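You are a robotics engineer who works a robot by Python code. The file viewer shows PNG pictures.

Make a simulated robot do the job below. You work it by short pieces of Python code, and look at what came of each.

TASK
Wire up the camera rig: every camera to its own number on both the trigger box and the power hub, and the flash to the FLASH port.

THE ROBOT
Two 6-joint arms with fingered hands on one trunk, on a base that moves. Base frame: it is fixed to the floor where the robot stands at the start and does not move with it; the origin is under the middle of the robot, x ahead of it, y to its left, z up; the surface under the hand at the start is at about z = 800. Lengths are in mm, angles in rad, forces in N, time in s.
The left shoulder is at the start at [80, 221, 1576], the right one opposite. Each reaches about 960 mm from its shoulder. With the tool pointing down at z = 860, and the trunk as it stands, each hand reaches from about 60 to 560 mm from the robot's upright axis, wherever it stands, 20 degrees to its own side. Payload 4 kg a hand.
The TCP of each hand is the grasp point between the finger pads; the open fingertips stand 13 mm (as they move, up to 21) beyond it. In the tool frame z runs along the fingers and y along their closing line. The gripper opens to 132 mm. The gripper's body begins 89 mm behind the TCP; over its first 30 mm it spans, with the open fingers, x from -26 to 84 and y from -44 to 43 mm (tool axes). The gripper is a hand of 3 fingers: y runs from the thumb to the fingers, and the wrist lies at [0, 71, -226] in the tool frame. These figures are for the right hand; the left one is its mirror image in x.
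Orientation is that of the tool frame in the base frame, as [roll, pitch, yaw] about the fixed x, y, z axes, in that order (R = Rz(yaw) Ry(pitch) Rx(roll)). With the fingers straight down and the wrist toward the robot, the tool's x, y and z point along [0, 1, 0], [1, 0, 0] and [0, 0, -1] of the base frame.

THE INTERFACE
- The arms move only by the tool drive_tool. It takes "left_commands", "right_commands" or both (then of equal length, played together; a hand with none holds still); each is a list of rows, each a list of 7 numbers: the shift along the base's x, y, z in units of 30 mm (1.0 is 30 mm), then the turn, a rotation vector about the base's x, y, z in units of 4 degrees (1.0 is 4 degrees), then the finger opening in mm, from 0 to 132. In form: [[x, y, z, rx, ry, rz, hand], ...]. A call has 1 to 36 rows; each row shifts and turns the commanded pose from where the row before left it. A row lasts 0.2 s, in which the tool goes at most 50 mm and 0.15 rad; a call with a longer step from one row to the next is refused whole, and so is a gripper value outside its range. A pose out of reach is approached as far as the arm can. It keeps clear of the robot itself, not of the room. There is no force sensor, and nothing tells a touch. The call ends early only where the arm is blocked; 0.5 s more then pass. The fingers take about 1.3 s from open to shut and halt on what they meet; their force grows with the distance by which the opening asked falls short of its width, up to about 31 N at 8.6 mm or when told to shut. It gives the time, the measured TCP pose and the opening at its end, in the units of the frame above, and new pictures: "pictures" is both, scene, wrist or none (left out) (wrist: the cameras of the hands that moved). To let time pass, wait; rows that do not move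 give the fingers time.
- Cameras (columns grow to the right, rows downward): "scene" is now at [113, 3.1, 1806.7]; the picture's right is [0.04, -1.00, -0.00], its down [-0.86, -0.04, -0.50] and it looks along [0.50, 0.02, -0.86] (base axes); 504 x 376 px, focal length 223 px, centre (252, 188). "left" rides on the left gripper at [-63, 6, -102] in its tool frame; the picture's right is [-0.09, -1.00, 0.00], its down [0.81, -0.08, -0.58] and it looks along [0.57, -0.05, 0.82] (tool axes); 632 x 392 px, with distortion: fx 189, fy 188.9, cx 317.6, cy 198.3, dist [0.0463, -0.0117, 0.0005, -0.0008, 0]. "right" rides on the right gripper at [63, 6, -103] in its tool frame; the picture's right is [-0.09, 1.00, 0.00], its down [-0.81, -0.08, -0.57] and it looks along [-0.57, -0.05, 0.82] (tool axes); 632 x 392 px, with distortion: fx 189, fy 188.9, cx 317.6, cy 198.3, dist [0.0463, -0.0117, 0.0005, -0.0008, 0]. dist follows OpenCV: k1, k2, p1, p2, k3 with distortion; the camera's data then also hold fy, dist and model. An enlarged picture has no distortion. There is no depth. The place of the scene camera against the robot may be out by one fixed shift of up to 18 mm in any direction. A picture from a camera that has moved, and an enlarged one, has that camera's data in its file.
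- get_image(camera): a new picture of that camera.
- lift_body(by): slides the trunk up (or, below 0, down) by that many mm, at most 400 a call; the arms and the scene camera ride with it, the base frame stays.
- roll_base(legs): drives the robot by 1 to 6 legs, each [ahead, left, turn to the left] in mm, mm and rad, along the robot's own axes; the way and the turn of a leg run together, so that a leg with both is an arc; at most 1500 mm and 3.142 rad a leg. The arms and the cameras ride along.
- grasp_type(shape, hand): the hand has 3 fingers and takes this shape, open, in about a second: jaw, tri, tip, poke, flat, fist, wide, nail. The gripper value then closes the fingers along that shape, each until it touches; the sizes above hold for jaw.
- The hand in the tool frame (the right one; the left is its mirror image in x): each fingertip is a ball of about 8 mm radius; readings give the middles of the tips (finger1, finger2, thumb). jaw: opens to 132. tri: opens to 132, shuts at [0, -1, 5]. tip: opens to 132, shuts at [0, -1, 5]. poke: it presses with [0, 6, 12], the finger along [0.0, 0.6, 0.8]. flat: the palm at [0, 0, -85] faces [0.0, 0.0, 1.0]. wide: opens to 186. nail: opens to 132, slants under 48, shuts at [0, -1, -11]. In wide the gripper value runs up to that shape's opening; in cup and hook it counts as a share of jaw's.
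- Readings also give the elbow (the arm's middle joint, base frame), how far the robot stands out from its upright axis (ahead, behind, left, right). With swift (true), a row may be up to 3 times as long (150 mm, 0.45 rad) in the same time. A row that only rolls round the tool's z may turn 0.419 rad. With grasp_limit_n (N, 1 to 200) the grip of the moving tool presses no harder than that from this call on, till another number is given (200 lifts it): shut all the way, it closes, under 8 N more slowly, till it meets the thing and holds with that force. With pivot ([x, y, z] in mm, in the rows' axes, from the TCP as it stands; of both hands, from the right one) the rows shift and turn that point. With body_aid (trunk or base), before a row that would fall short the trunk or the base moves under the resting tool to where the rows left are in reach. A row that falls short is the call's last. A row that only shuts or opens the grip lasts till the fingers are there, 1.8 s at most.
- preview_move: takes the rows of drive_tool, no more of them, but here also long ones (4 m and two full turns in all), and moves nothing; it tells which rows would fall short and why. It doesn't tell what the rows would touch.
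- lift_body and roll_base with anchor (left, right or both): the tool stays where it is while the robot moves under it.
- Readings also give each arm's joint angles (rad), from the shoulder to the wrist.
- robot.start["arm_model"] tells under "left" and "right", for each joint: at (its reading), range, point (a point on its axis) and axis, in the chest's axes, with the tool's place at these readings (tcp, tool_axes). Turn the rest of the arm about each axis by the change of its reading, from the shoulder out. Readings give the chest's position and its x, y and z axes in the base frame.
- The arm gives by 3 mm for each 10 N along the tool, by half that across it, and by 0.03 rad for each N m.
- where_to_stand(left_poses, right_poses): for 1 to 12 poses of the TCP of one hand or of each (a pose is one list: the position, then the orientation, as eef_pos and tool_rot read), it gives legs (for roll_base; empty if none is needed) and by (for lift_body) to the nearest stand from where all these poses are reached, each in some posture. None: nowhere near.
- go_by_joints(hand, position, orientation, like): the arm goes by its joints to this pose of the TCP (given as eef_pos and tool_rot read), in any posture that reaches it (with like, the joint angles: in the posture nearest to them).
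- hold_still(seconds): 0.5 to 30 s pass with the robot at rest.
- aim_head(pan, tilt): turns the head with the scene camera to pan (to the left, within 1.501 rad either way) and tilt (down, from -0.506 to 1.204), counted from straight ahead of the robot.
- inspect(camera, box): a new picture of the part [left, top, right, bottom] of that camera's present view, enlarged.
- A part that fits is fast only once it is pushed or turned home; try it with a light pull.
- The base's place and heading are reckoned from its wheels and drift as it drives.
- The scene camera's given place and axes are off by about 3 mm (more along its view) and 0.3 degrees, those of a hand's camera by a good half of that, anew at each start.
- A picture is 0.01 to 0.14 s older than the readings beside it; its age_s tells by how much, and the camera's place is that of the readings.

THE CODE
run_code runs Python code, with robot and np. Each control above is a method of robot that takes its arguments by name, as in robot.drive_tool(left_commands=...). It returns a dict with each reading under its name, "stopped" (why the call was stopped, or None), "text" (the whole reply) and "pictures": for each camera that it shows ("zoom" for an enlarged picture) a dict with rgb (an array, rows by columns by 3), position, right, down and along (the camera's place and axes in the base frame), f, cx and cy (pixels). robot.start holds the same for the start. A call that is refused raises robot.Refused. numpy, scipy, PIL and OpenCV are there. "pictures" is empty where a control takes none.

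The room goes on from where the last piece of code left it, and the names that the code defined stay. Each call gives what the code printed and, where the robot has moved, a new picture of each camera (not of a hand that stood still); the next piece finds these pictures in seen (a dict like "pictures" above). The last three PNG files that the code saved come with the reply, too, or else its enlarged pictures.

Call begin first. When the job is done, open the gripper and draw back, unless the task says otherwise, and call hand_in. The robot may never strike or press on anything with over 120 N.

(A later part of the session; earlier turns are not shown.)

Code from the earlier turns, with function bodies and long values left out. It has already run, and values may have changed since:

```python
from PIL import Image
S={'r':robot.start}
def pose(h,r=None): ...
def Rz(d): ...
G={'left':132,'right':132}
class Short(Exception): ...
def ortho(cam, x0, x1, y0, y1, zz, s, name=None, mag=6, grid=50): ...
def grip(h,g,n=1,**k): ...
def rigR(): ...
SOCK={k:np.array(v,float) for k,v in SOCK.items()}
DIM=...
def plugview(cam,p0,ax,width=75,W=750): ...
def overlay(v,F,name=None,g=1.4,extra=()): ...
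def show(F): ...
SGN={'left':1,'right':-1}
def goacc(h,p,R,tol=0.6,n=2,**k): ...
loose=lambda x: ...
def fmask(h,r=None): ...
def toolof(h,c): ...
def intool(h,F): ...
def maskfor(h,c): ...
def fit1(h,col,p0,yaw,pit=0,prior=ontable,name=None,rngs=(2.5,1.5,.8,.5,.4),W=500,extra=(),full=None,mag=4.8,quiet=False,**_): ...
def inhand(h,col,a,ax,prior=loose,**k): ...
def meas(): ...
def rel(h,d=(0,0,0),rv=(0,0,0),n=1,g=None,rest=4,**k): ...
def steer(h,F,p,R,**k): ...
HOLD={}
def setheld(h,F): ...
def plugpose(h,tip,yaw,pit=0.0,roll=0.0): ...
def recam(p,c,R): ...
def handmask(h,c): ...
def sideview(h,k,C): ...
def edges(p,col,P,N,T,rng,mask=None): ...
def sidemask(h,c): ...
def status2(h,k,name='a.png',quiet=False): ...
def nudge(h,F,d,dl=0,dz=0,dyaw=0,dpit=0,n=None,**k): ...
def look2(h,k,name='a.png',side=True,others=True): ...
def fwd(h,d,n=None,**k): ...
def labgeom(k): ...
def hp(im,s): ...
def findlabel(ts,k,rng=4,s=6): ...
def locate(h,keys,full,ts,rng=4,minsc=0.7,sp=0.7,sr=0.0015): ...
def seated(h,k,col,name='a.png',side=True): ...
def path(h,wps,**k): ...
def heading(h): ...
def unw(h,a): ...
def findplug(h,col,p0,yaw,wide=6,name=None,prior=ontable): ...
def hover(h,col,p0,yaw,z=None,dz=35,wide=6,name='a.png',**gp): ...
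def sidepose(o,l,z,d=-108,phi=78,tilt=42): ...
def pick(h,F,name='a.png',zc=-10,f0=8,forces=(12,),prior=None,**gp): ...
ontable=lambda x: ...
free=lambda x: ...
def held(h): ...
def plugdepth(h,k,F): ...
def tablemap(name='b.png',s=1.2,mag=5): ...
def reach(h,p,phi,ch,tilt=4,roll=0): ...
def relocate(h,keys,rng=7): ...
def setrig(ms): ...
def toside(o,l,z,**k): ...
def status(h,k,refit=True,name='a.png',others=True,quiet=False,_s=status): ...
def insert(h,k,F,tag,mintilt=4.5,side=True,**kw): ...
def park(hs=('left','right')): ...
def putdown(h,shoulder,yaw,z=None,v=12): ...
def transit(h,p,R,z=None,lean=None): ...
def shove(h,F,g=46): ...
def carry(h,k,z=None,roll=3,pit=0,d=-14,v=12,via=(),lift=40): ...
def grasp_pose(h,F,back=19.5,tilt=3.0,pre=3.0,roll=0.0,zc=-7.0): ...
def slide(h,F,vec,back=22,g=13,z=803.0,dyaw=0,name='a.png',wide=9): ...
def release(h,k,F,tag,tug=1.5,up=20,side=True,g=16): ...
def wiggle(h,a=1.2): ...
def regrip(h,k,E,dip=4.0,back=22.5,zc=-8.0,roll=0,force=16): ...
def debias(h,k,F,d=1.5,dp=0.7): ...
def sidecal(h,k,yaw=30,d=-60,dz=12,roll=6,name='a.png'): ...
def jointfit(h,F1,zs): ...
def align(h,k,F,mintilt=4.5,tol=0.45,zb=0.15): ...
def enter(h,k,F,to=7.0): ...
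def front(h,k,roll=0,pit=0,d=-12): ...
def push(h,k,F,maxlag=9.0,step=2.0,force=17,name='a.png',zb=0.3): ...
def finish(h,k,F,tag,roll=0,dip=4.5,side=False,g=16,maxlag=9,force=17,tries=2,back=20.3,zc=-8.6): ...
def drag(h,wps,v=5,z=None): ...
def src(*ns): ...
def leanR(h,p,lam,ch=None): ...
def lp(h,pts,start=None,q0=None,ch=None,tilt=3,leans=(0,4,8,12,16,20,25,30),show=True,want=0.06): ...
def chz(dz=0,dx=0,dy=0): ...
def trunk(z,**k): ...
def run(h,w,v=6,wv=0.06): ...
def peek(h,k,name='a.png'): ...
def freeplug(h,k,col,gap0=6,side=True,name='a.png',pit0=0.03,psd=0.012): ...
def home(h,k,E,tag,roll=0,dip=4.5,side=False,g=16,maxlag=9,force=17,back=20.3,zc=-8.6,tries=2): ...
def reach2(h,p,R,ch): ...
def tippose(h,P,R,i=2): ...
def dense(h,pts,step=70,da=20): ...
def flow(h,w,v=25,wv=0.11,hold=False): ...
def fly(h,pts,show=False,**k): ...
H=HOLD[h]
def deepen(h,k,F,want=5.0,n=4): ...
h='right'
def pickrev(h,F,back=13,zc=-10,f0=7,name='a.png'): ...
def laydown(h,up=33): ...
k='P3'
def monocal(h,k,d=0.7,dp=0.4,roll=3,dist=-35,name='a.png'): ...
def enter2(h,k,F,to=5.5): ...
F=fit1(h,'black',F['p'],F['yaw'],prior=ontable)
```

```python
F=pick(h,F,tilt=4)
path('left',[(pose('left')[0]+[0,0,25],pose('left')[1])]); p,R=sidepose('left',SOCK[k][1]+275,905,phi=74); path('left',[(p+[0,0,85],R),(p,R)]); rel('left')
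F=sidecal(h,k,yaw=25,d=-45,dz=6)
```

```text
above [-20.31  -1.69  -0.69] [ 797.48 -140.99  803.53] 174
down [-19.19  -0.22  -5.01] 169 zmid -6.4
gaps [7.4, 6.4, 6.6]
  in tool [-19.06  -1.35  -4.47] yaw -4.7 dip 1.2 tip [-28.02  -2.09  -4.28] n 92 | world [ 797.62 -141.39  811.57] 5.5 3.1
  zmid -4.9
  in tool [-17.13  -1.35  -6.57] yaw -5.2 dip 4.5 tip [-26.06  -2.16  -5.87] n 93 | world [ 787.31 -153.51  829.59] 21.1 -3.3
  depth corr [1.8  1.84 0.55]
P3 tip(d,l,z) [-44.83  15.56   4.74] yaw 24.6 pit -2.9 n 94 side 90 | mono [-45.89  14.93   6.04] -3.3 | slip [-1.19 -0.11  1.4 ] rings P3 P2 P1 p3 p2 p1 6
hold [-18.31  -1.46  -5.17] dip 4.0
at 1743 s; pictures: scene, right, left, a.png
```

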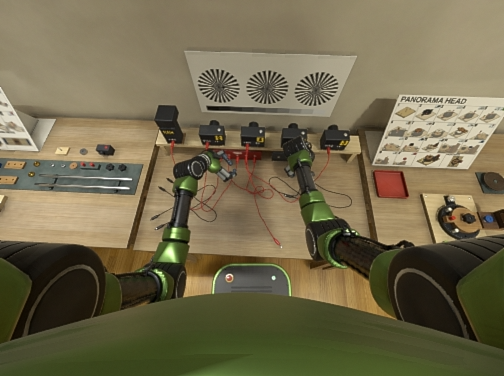

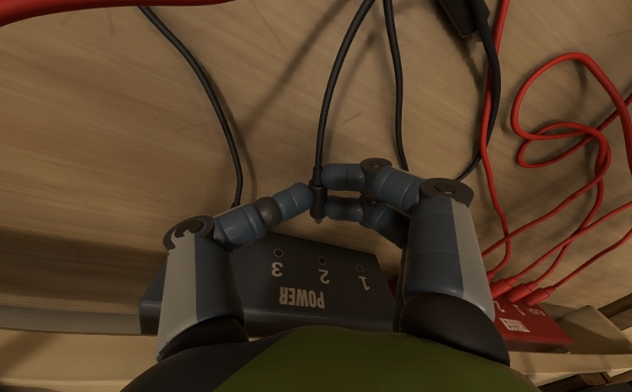

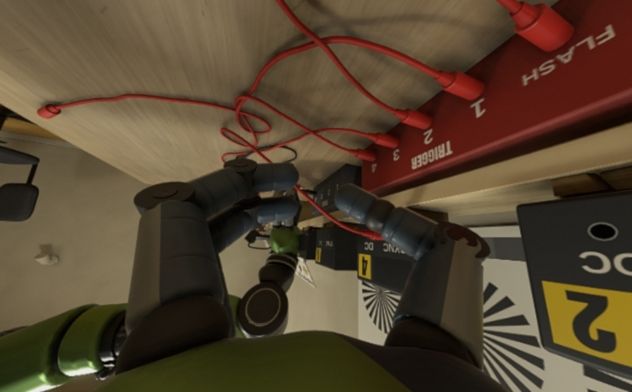

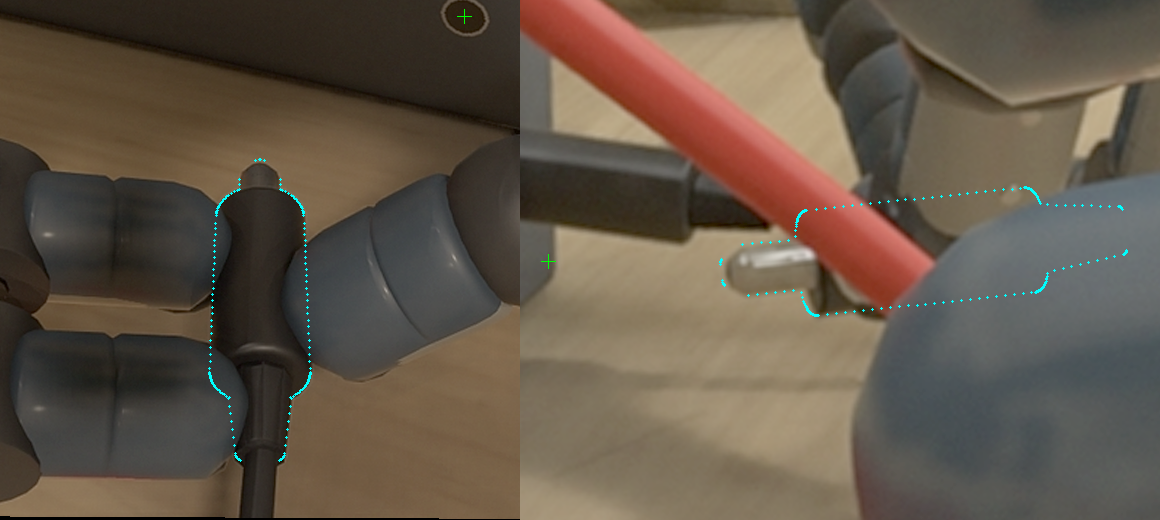

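```python
def mouth(h,k,F,d=-0.2,zb=0.25,tol=0.32,n=7):
    for i in range(n):
        if abs(F['tip'][1])<tol and abs(F['tip'][2]-zb)<tol and F['tip'][0]>d-0.8: break
        nudge(h,F,max(d-0.3,min(d+0.3,F['tip'][0])),dl=0.25*F['tip'][1],dz=zb+0.25*(F['tip'][2]-zb)); F=status(h,k,refit=False,name=None)
    return F
def creep(h,k,F,want=2.6,step=1.1,zb=0.3,n=7):
    Lp=DIM[F['col']]['Lp']; F=peek(h,k); ims=[np.array(Image.open('a.png'))]; s0=F['tip'][0]-(Lp-F['E']['gap']); cmd=F['tip'][0]; ok=False
    for i in range(n):
        rel(h,rigR()@[step,np.clip(-0.5*F['tip'][1],-.4,.4),np.clip(0.6*(zb-F['tip'][2]),-.3,.5)],n=1); cmd+=step; F=peek(h,k); dp=Lp-F['E']['gap']; ims.append(np.array(Image.open('a.png')))
        if dp>=want: ok=True; break
        if F['tip'][0]-dp-s0>0.9 or cmd-F['tip'][0]>2.6: print('stall'); break
    F['cmd']=cmd; S['F']=F; Image.fromarray(np.hstack([ims[0]]+ims[1:][-2:])).save('a.png')
    if not ok and dp<1.8: raise Short()
    return F
F=front(h,k); F=align(h,k,F,mintilt=3.2); grip(h,0,2,grasp_limit_n=14); F=mouth(h,k,F); F=creep(h,k,F)
```

```text
P3 [-10.85   1.03   1.3 ] y0.5 p0.0 6
dip 4.0, plug pitch 0.0
P3 [-1.49 -0.11 -0.47] y0.1 p0.1 3
P3 [-1.43 -0.07 -0.51] y0.1 p0.1 3
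P3 [-1.62  0.    0.63] y-0.1 p0.1 2
P3 [-1.6   0.    0.63] y-0.0 p0.1 2
P3 [-1.61  0.    0.65] y-0.1 p0.1 2
P3 [-0.53  0.2  -0.24] y-0.0 p0.1 3
P3 [-0.53  0.2  -0.26] y-0.0 p0.1 3
P3 [-0.53  0.2  -0.25] y-0.0 p0.1 3
P3 [-0.26 -0.69  0.53] y-0.0 p-0.0 2
P3 [-0.69  0.4   0.92] y-0.0 p0.0 2
P3 [-0.36  0.55 -0.1 ] y0.0 p0.1 3
P3 [-0.23 -0.34 -0.15] y0.0 p0.0 3
hand [-0.23 -0.34 -0.15] plug depth -0.7 yaw 0.8 pit 0.2 n 92 grip 6.5
hand [ 0.43 -0.3   0.87] plug depth 0.5 yaw 0.7 pit 0.2 n 88 grip 6.5
hand [ 1.3  -0.13  1.14] plug depth 1.7 yaw 0.4 pit 0.9 n 89 grip 6.5
hand [ 2.27 -0.02  0.65] plug depth 2.1 yaw 0.2 pit 0.5 n 81 grip 6.5
hand [ 3.2   0.03 -0.13] plug depth 2.5 yaw 0.0 pit 0.4 n 85 grip 6.5
hand [ 3.42  0.01 -0.2 ] plug depth 2.7 yaw 0.1 pit 0.5 n 81 grip 6.5
at 1767 s; pictures: scene, right, a.png
```

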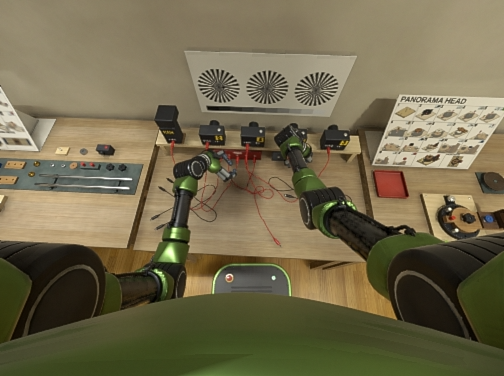

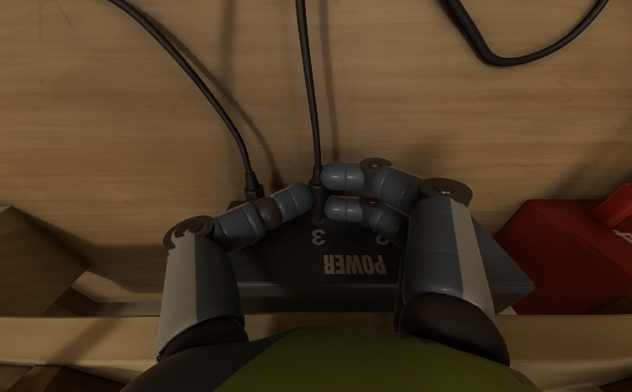

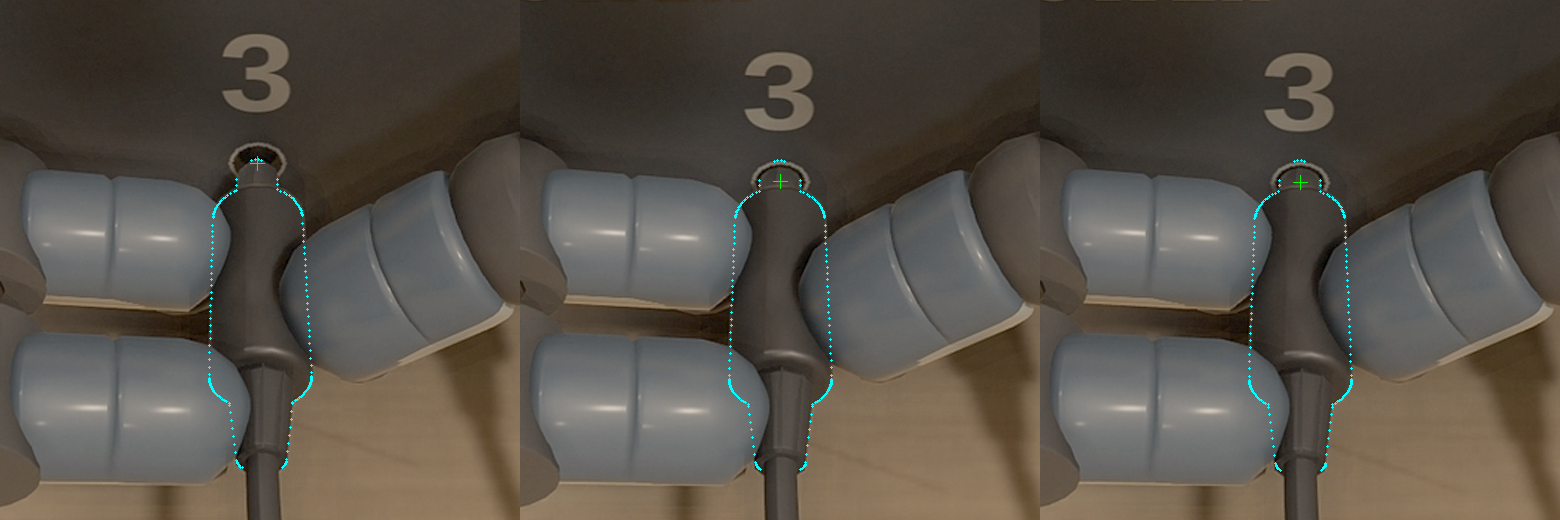

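```python
F=deepen(h,k,F,4.5,n=5); E=finish(h,k,F,'R2')
```

```text
hand [ 3.73 -0.04  0.98] plug depth 3.6 yaw 0.2 pit 0.8 n 81 grip 6.5
hand [ 4.23 -0.07  1.09] plug depth 4.1 yaw 0.2 pit 0.8 n 77 grip 6.5
hand [ 5.22 -0.08  1.12] plug depth 4.8 yaw 0.2 pit 0.6 n 88 grip 6.5
plug [-4.07  0.11 -0.08] yaw -1.1 pit 2.5 n 172
hold [-20.97  -1.13  -7.54] gap 6.5
P3 [4.65 0.26 0.61] y-0.1 p0.3 2
cmd 6.7 hand [4.15 0.27 1.66] gap 3.0 yaw -0.8 n 62 grip 6.0
cmd 8.7 hand [5.21 0.21 0.73] gap 2.9 yaw -0.9 n 52 grip 6.0
cmd 10.7 hand [ 4.66 -0.31  1.6 ] gap 3.1 yaw 0.1 n 57 grip 6.0
cmd 12.7 hand [ 6.79 -0.27 -0.65] gap 2.4 yaw 0.1 n 63 grip 6.1
cmd 14.7 hand [10.39 -0.42 -0.72] gap -1.3 yaw 0.6 n 71 grip 6.1
home
after light pull, hand [ 8.27 -0.3   0.98]
P3 shoulder [ 0.87 -0.1  -0.12] yaw 0.4 pit -1.9 n 137 p3 p2 p4
at 1797 s; pictures: scene, right, a.png
```

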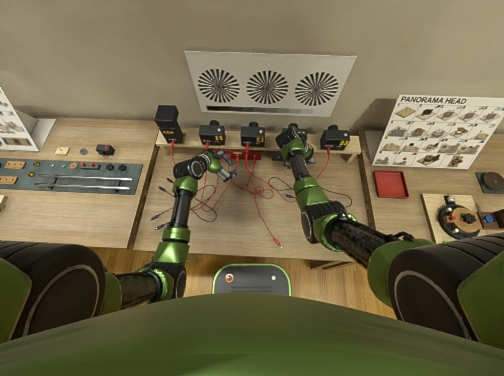

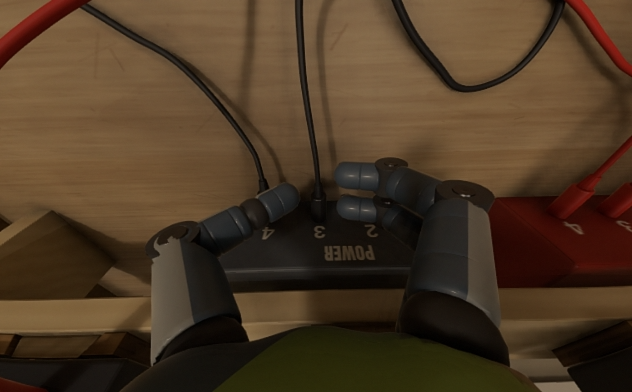

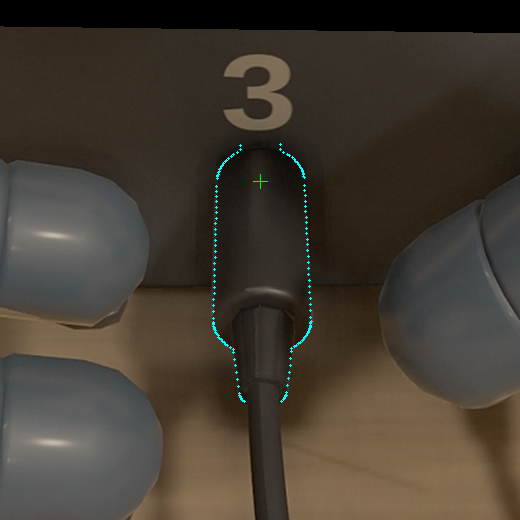

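```python
park(('right',))
m=ortho('scene',500,870,-440,20,804,2.9,'b.png',mag=6)
```

```text
at 1804 s; pictures: scene, right, b.png
```

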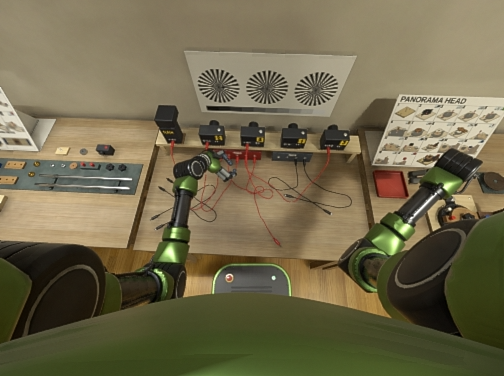

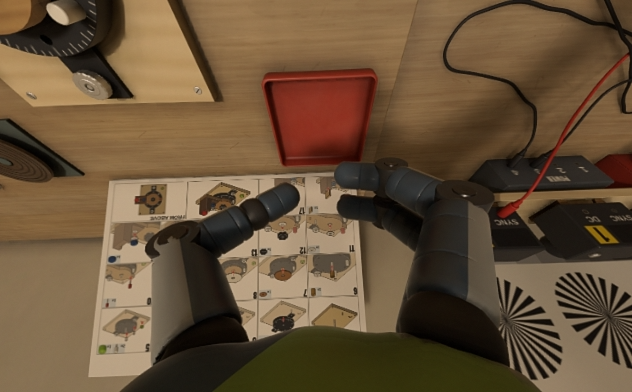

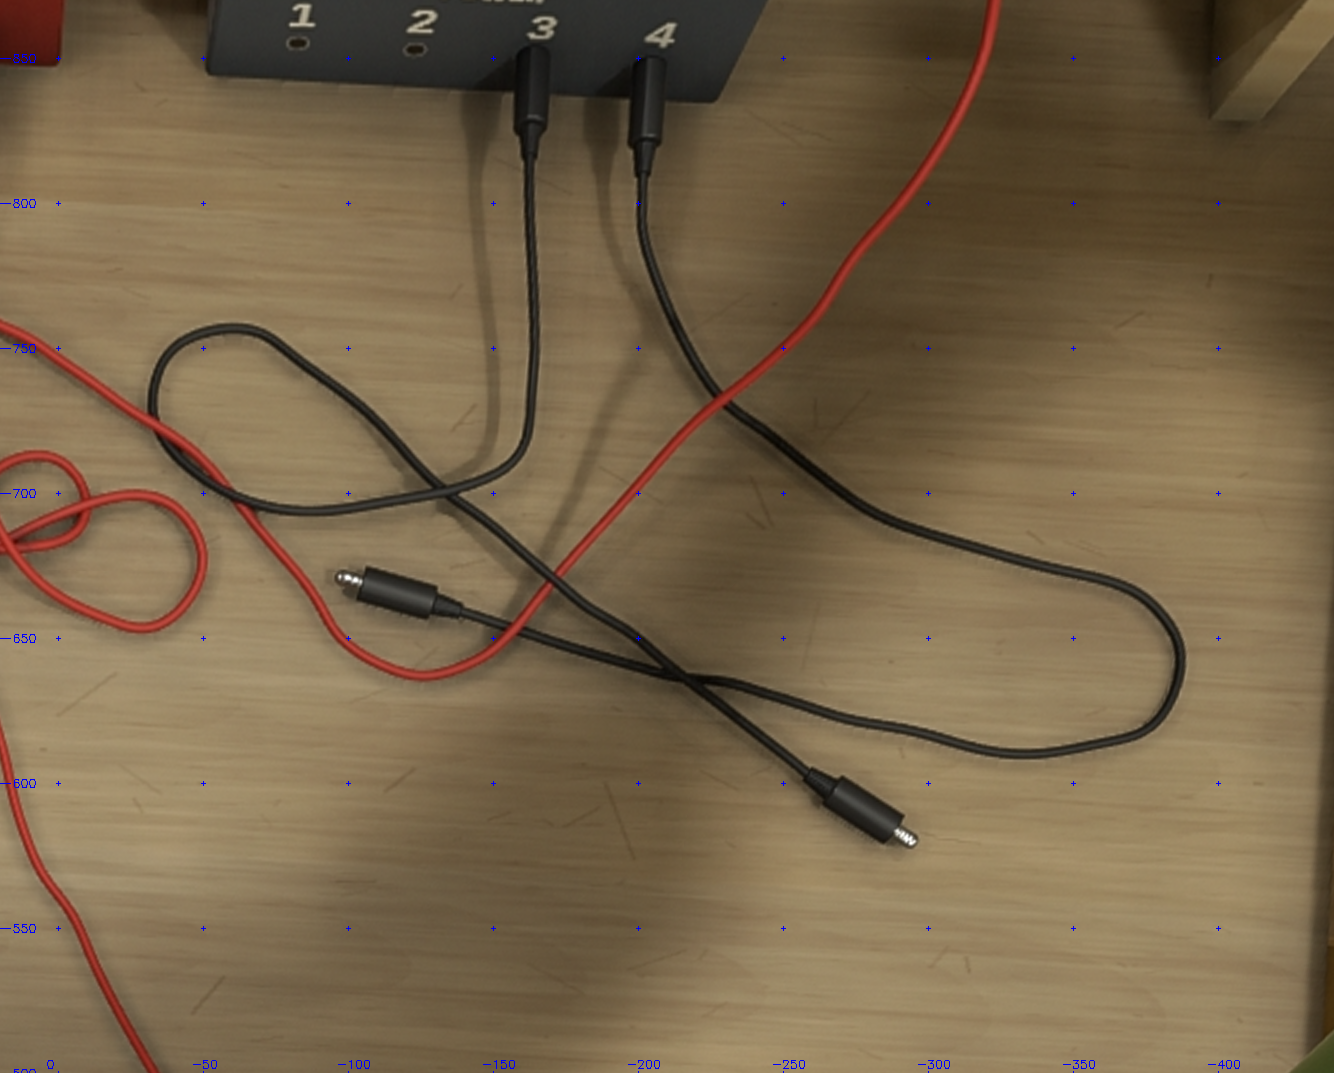

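```python
h='right'; k='3D'
path('left',[(pose('left')[0]+[0,0,60],pose('left')[1])])
trunk(1525); G[h]=22
fly(h,[(600,-330,900,-70),(594,-276,835,-120)],show=True)
F=findplug(h,'black',[585,-292],-122,9,'a.png')
F=pick(h,F,back=17.5,tilt=2,pre=2)
fly(h,[(560,-320,811,-125),(525,-355,811,-128),(495,-385,811,-130)],v=5,hold=True,show=True)
H=HOLD[h]; Fb=inhand(h,'black',H['a'],H['axt'])
m=ortho('scene',440,870,-440,20,804,2.2,'b.png',mag=5)
```

```text
chest [205.0, 43.9, 1524.1]
lean/marg/elbow 0/0.42/e1.7 0/0.23/e1.7 4/0.09/e1.7 16/0.11/e1.7 16/0.06/e1.7 16/0.07/e1.6 12/0.07/e1.5
black shoulder [ 584.12 -294.67  805.96] yaw -123.1 pit 0.0 n 191/212 sd [0.03 0.06 0.09] {0: (48, 0.08), 1: (50, 0.06), 2: (54, 0.04), 3: (8, -0.05), 4: (4, -0.21), 5: (11, 0.07), 6: (16, 0.15)}
above [-14.16  -0.63  -4.06] [ 586.23 -290.02  811.69] 121
down [-16.34  -0.8  -10.49] 104 zmid -11.2
gaps [3.3, 0.2, 0.2]
  in tool [  3.23  -5.98 -30.44] yaw -11.4 dip 38.7 tip [ -3.55  -7.77 -24.81] n 0 | world [ 594.8  -269.43  842.09] -137.3 -37.0
  zmid -28.4
lean/marg/elbow 8/0.06/e1.4 8/0.07/e1.4 8/0.07/e1.4
LOST [0.2] [ 494.  -384.6  811.4]
Traceback (most recent call last):
  File "code202", line 7, in <module>
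    fly(h,[(560,-320,811,-125),(525,-355,811,-128),(495,-385,811,-130)],v=5,hold=True,show=True)
    ~~~^^^^^^^^^^^^^^^^^^^^^^^^^^^^^^^^^^^^^^^^^^^^^^^^^^^^^^^^^^^^^^^^^^^^^^^^^^^^^^^^^^^^^^^^^
  File "code161", line 25, in fly
    w=lp(h,dense(h,pts),leans=LE,show=show); flow(h,w,**k); return w
                                             ~~~~^^^^^^^^^
  File "code161", line 21, in flow
    if hold and gs[-1]<3: print('LOST',gs,pose(h)[0]); raise Short()
                                                       ^^^^^^^^^^^^^
Short
at 1832 s; pictures: scene, right, left, a.png
```

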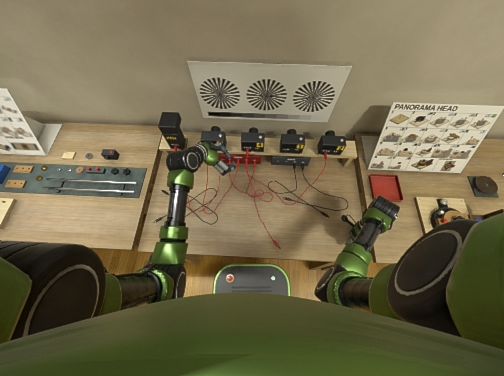

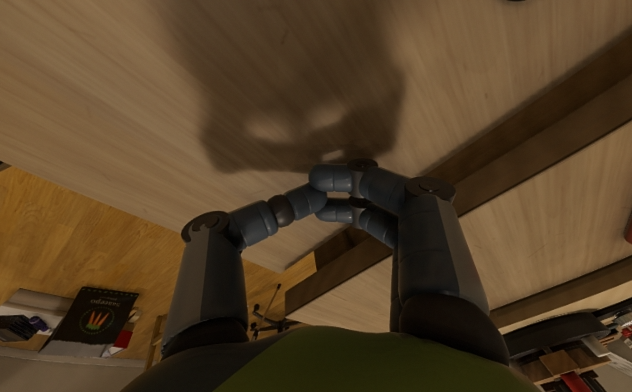

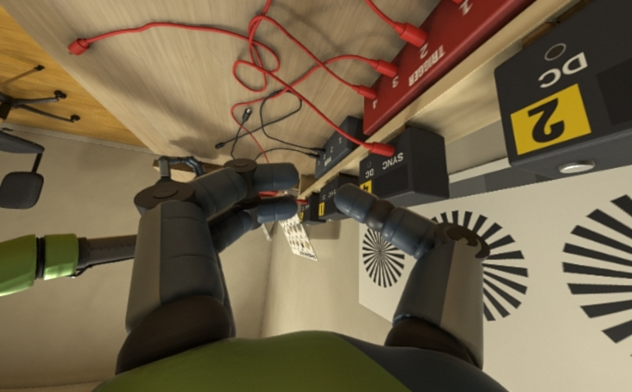

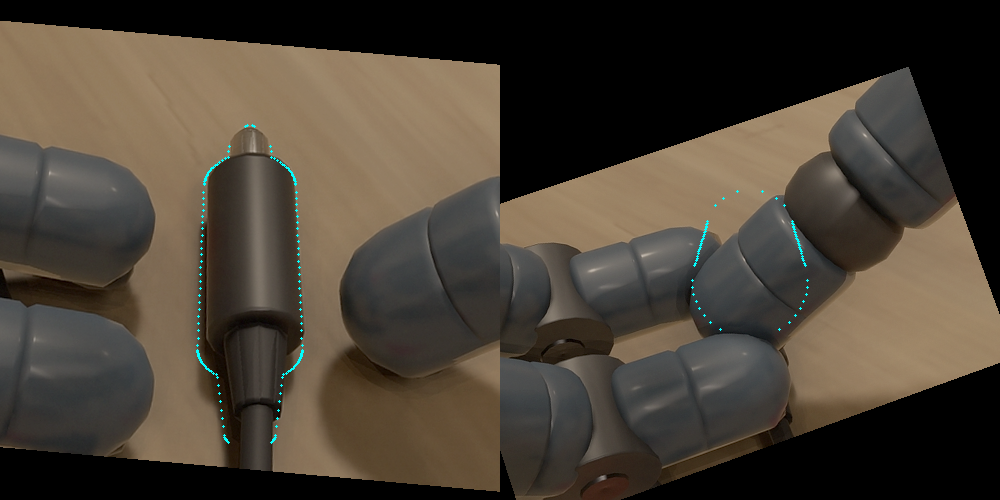

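```python
def pick(h,F,name='a.png',zc=-10.3,f0=8,forces=(12,),prior=None,**gp):
    col=F['col']
    p,R=grasp_pose(h,F,**gp); steer(h,F,p+[0,0,14],R,n=3)
    F=fit1(h,col,F['p'],F['yaw'],prior=ontable,quiet=True,rngs=(3,2,1.2,.8,.5,.4)); F['yaw']=unw(h,F['yaw']); p,R=grasp_pose(h,F,**gp); steer(h,F,p+[0,0,5],R,n=2)
    F=fit1(h,col,F['p'],F['yaw'],prior=ontable,quiet=True); print('above',F['a'],F['p'],F['n']); assert F['n']>90
    p,R=grasp_pose(h,F,zc=zc,**gp); steer(h,F,p,R,n=3)
    F=fit1(h,col,F['p'],F['yaw'],prior=ontable,quiet=True); print('down',F['a'],F['n'],'zmid %.1f'%(F['a'][2]-F['axt'][2]*F['a'][0]/SGN[h]))
    grip(h,0,1,grasp_limit_n=f0); grip(h,0,4); gaps=[S['r'][h+'_finger_gap']]
    rel(h,[0,0,12],n=3); gaps+=[S['r'][h+'_finger_gap']]
    for f in forces: gaps.append(grip(h,0,5,grasp_limit_n=f)[h+'_finger_gap'])
    print('gaps',gaps); held(h)
    a0=F['a'].copy(); Fb=inhand(h,col,F['a'],F['axt']); setheld(h,Fb); print('  zmid %.1f'%(Fb['a'][2]-Fb['axt'][2]*Fb['a'][0]/SGN[h])); Image.fromarray(np.hstack([F['im'],Fb['im']])).save(name); return Fb
grip(h,22,2); fly(h,[(500,-380,840,-128),(594,-278,835,-120)])
F=findplug(h,'black',[584,-294],-123,12,'b.png')
F=pick(h,F,back=17.5,tilt=2,pre=2)
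```

```text
black shoulder [ 583.06 -293.2   805.77] yaw -127.2 pit -0.1 n 198/218 sd [0.03 0.06 0.09] {0: (48, 0.03), 1: (50, -0.01), 2: (56, -0.06), 3: (8, -0.06), 4: (0, -0.33), 5: (12, -0.01), 6: (24, 0.03)}
above [-17.53  -0.33   1.58] [ 583.25 -291.02  808.99] 123
down [-18.89  -1.18  -8.13] 117 zmid -7.0
gaps [5.7, 0.0, 0.0]
LOST, gap 0.0
Traceback (most recent call last):
  File "code203", line 15, in <module>
    F=pick(h,F,back=17.5,tilt=2,pre=2)
  File "code203", line 11, in pick
    print('gaps',gaps); held(h)
                        ~~~~^^^
  File "code58", line 5, in held
    if g<2.5: print('LOST, gap',g); raise Short()
                                    ^^^^^^^^^^^^^
Short
at 1850 s; pictures: scene, right, b.png
```

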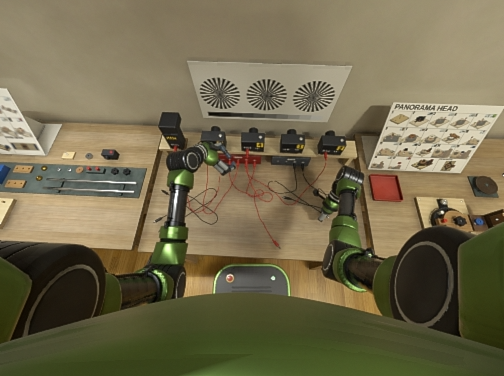

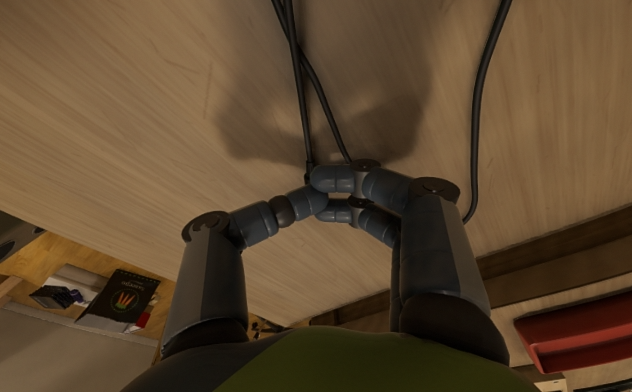

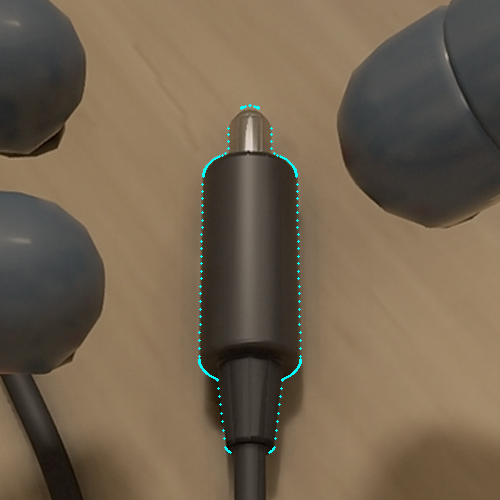

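```python
ontable=lambda x: np.array([(x[2]-805.8)/0.04,x[4]/0.002])
for f_ in (findplug,fit1):
    f_.__defaults__=tuple(ontable if (callable(d) and getattr(d,'__name__','')=='<lambda>') else d for d in f_.__defaults__)
grip(h,22,3); rel(h,[0,0,18],n=2)
F=findplug(h,'black',[584,-293],-127,9,'b.png'); F['yaw']=unw(h,F['yaw'])
F=slide(h,F,[-26,17],back=16,z=803)
```

```text
t=1851.6 stop=None | l [ 751.3  112.  1001.4] rpy[179.8 -41.8 -77.5] gap 22.0 | r [ 598.5 -279.2  814.6] rpy[179.6   1.9  52.9] gap 22.7
STOP None ['right hand out of reach, approached as far as the arm can: row 1 (row 1: joint 5 at its end (1 is at the shoulder); short by 4.0 mm and 0.0 rad)']
Traceback (most recent call last):
  File "code204", line 4, in <module>
    grip(h,22,3); rel(h,[0,0,18],n=2)
                  ~~~^^^^^^^^^^^^^^^^
  File "code32", line 5, in rel
    return drive(**{h+'_commands':[row]*n+[[0,0,0,0,0,0,float(G[h])]]*rest},**{'quiet':True,**k})
  File "code5", line 9, in drive
    if not ok: raise Short()
               ^^^^^^^^^^^^^
Short
at 1852 s; pictures: scene, right
```

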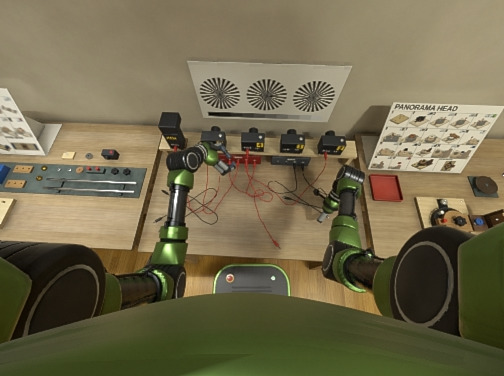

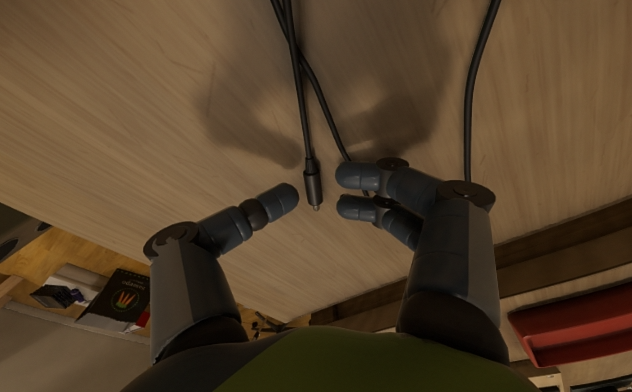

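```python
trunk(1575); fly(h,[(596,-279,833,-127)],show=True)
F=findplug(h,'black',[584,-293],-127,9,'b.png'); F['yaw']=unw(h,F['yaw'])
F=slide(h,F,[-26,17],back=16,z=803)
```

```text
chest [204.9, 45.5, 1576.7]
lean/marg/elbow 0/0.09/e1.0
black shoulder [ 583.45 -291.2   805.81] yaw -129.3 pit 0.0 n 128/210 sd [0.05 0.04 0.04] {0: (24, 0.09), 1: (48, 0.05), 2: (28, 0.1), 3: (0, 0.26), 4: (4, -0.11), 5: (13, 0.04), 6: (11, 0.04)}
black shoulder [ 557.72 -271.82  805.8 ] yaw -131.9 pit -0.0 n 182/220 sd [0.03 0.04 0.04] {0: (48, 0.04), 1: (52, 0.0), 2: (47, -0.03), 3: (8, -0.12), 4: (0, -0.31), 5: (13, 0.01), 6: (14, 0.04)}
at 1865 s; pictures: scene, right, left, b.png, a.png
```

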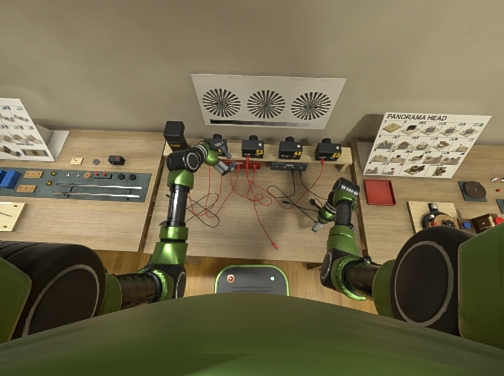

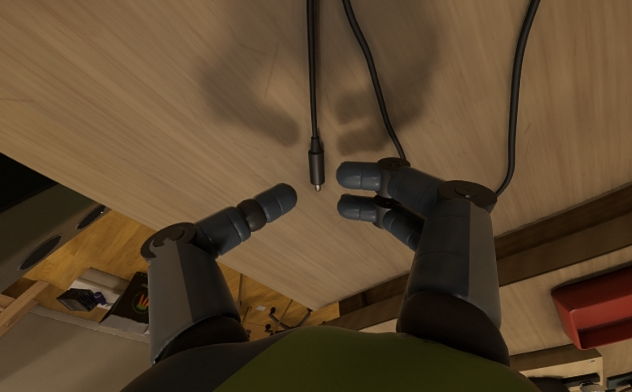

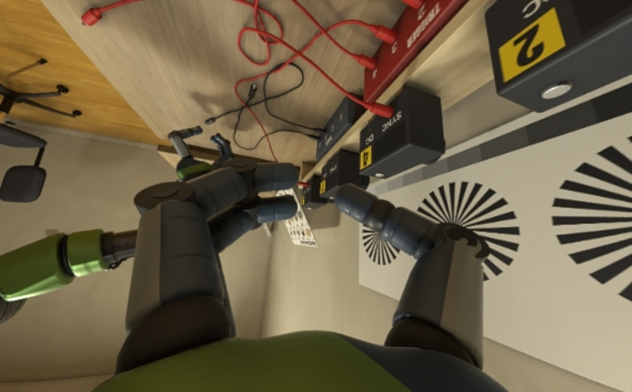

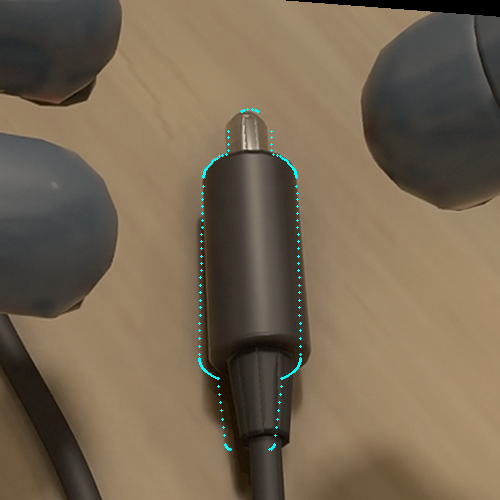

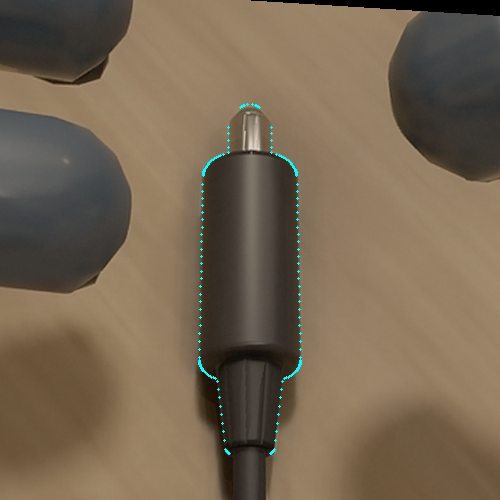

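```python
F=pick(h,F,back=17.5,tilt=2,pre=2)
fly(h,[(550,-300,811,-125),(520,-345,811,-126),(495,-385,811,-128)],v=5,hold=True,show=True)
H=HOLD[h]; Fb=inhand(h,'black',H['a'],H['axt'])
m=ortho('scene',440,870,-440,20,804,2.2,'b.png',mag=5)
```

```text
above [-17.77  -0.69  -0.22] [ 558.82 -271.51  805.79] 170
down [-15.13  -1.22  -7.09] 125 zmid -7.6
gaps [8.0, 7.5, 6.4]
  in tool [-17.11  -1.66  -7.64] yaw -4.4 dip 2.1 tip [-26.08  -2.34  -7.32] n 92 | world [ 559.71 -270.81  816.3 ] -134.3 -0.2
  zmid -8.3
lean/marg/elbow 0/0.15/e1.1 0/0.14/e1.1 0/0.15/e1.1
gaps [6.4] 6.4 [ 495.6 -384.2  810.2]
  in tool [-17.    -1.61  -7.72] yaw -4.2 dip 2.3 tip [-25.97  -2.27  -7.35] n 92 | world [ 482.68 -396.27  819.03] -132.0 0.8
at 1883 s; pictures: scene, right, a.png, b.png
```

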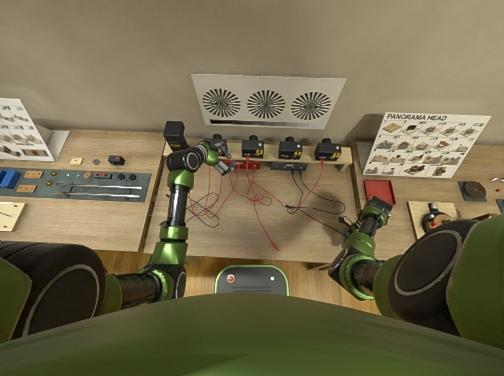

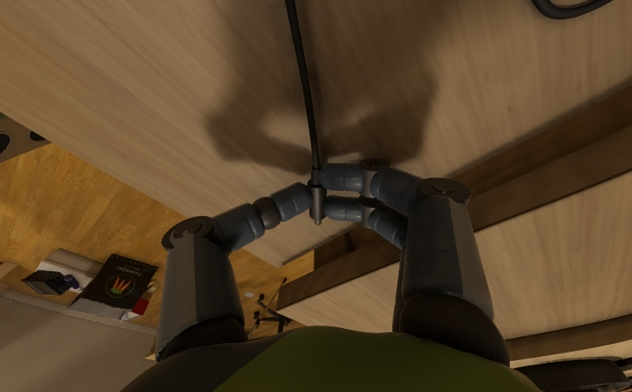

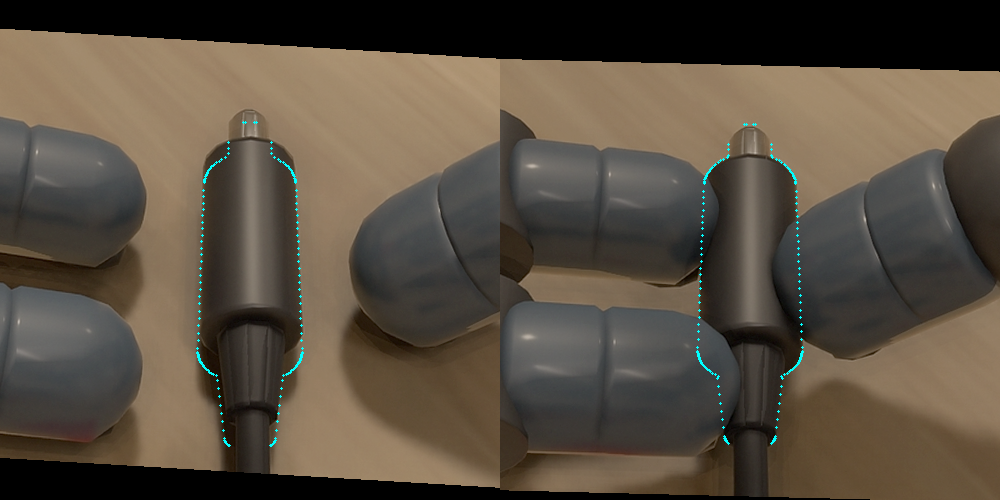

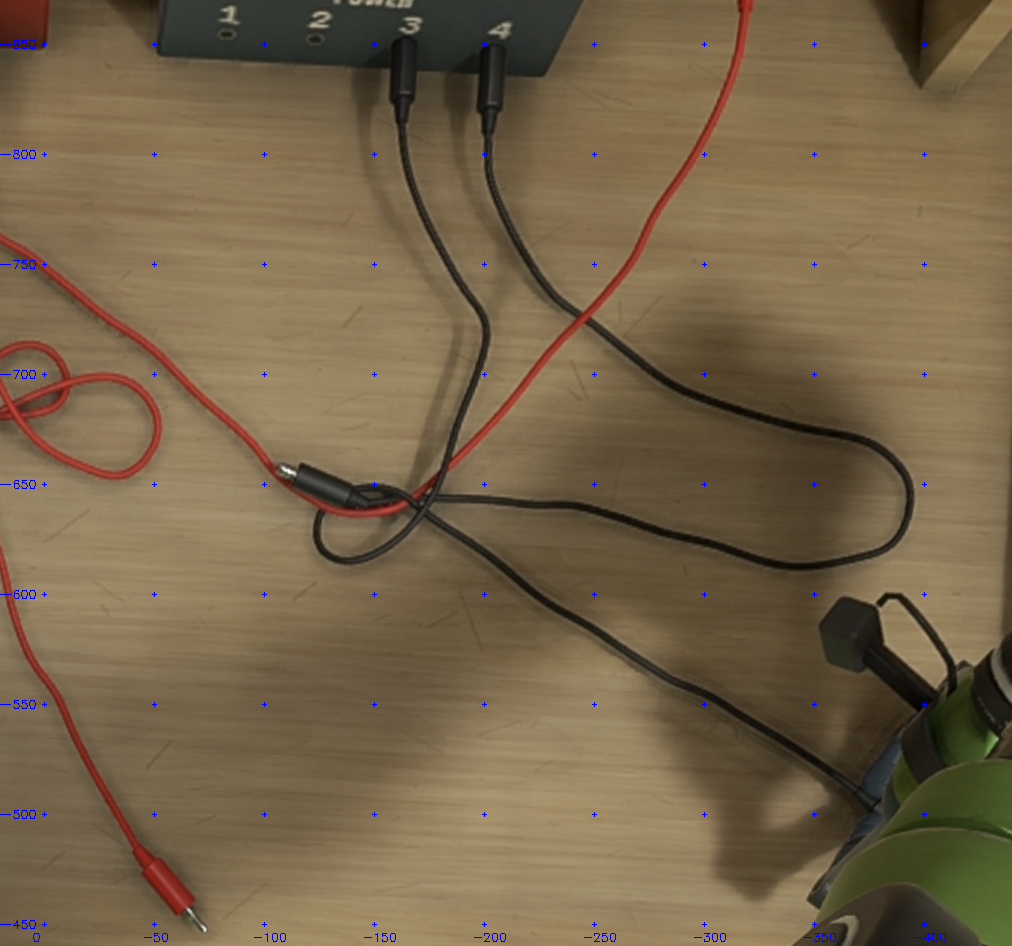

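```python
fly(h,[(465,-425,811,-126)],v=4,hold=True)
m1=ortho('scene',440,870,-460,-40,804,1.6,None,mag=4)
fly(h,[(540,-432,813,-110),(640,-436,813,-92),(740,-436,813,-70)],v=7,hold=True,show=True)
H=HOLD[h]; Fb=inhand(h,'black',H['a'],H['axt'])
m2=ortho('scene',440,870,-460,-40,804,1.6,None,mag=4)
Image.fromarray(np.hstack([m1['rgb'],m2['rgb']])).save('b.png')
```

```text
gaps [6.2] 6.2 [ 465.9 -414.1  813. ]
lean/marg/elbow 0/0.20/e1.0 0/0.26/e0.8 0/0.32/e0.5 8/0.33/e0.5 16/0.27/e0.5 30/0.27/e0.5
gaps [4.5, 4.0] 4.1 [ 739.9 -436.9  813.8]
  in tool [ -5.53  -0.71 -16.02] yaw -5.2 dip 17.9 tip [-14.05  -1.52 -13.25] n 40 | world [ 732.93 -436.71  828.82] -73.8 6.9
at 1901 s; pictures: scene, right, b.png
```

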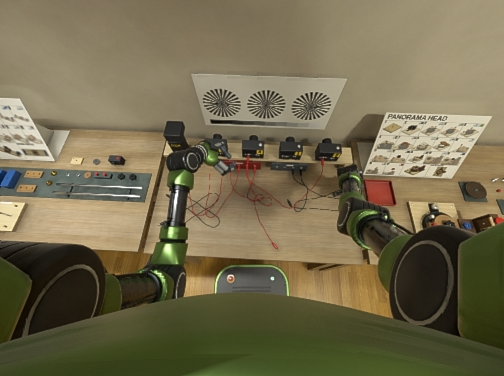

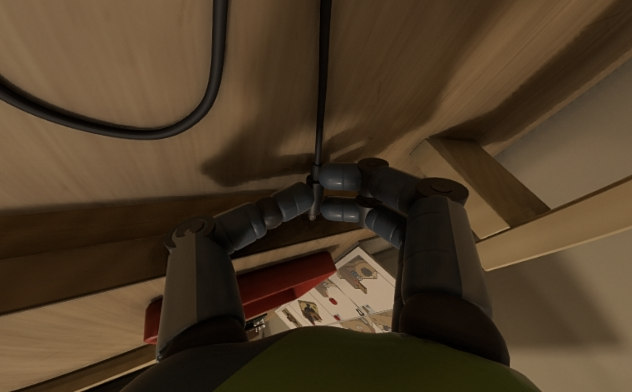

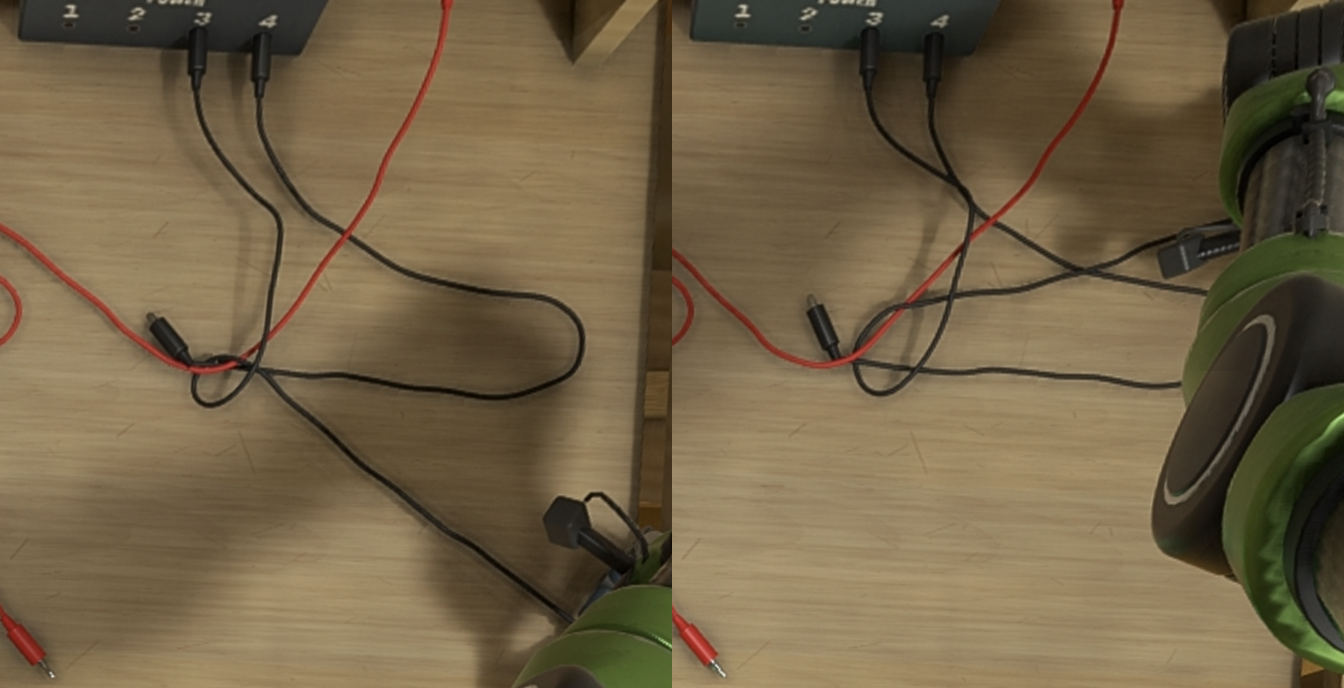

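```python
p,R=pose(h); path(h,[(np.array([745,-385,816]),Rz(12)@R)],v=7); print(S['r'][h+'_finger_gap'])
trunk(1490,anchor='right'); print(S['r'][h+'_finger_gap'],pose(h)[0],S['r'][h+'_joint angles'])
fly(h,[(748,-378,809,-50)],v=6,show=True); print(S['r'][h+'_finger_gap'])
p,R=pose(h); rel(h,[0,0,802.5-p[2]],n=2); grip(h,14,3); grip(h,22,2); rel(h,[0,0,30],n=3)
m=ortho(h,660,820,-450,-290,806,5,'b.png',mag=3,grid=10)
```

```text
4.0
chest [206.2, 46.2, 1491.9]
3.4 [ 744.3 -385.   817.2] [0.297, 0.145, 0.0, 1.258, -0.555, -1.382, -0.593]
lean/marg/elbow 0/0.42/e0.6
0.0
at 1914 s; pictures: scene, right, left, b.png
```

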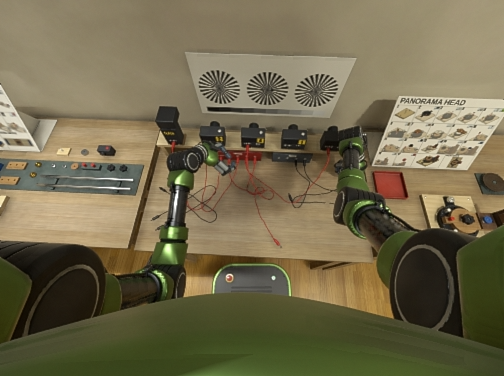

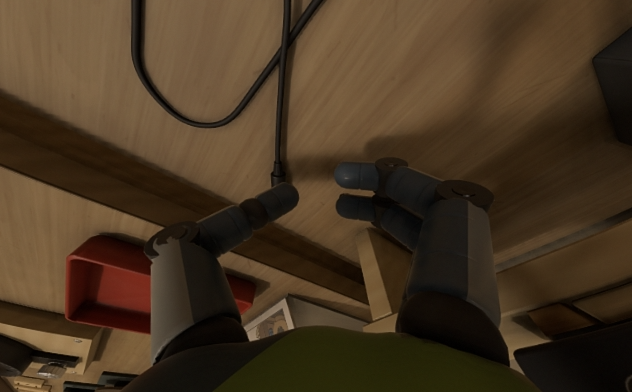

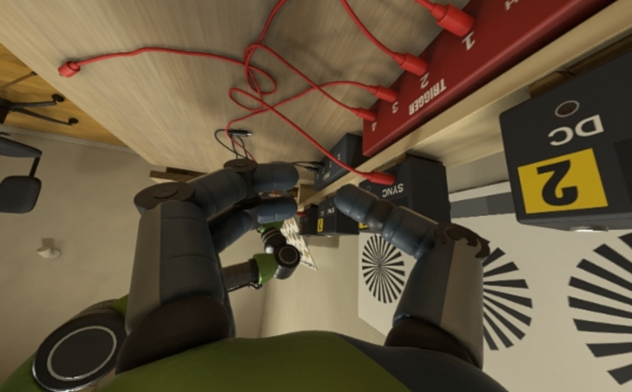

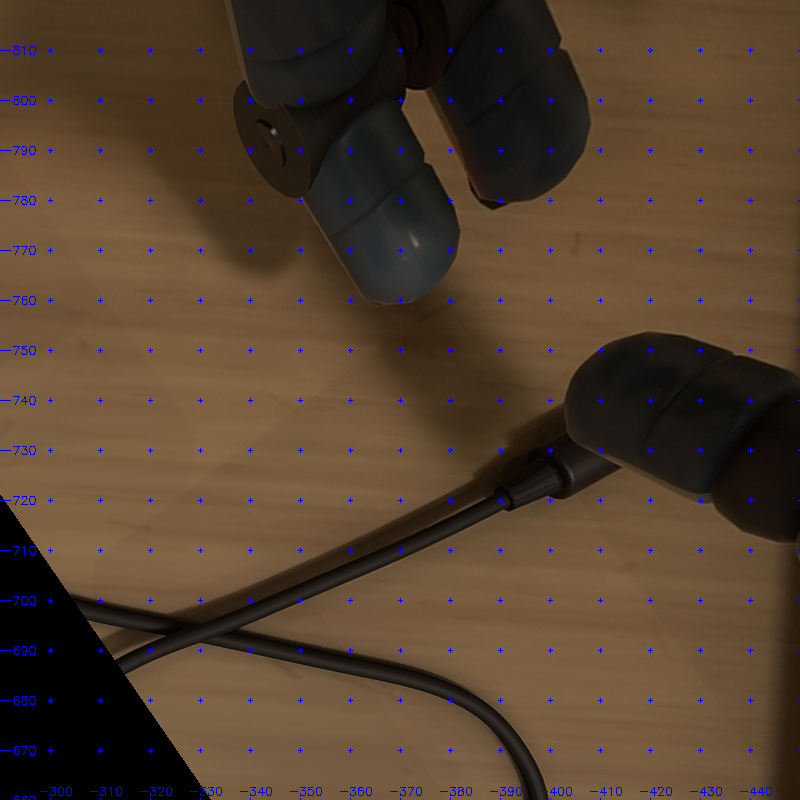

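```python
trunk(1472,anchor='right')
fly(h,[(729,-408,833,-62)],show=True)
F=findplug(h,'black',[738,-424],-62,9,'b.png')
m=ortho('scene',560,870,-460,-60,804,2.4,'c.png',mag=5)
```

```text
chest [206.4, 46.2, 1471.3]
lean/marg/elbow 0/0.19/e0.9
black shoulder [ 738.44 -420.09  805.77] yaw -60.8 pit -0.0 n 193/210 sd [0.04 0.05 0.04] {0: (48, -0.11), 1: (45, -0.11), 2: (56, -0.12), 3: (4, -0.14), 4: (0, -0.32), 5: (18, -0.06), 6: (22, 0.01)}
at 1918 s; pictures: scene, right, left, b.png, c.png
```

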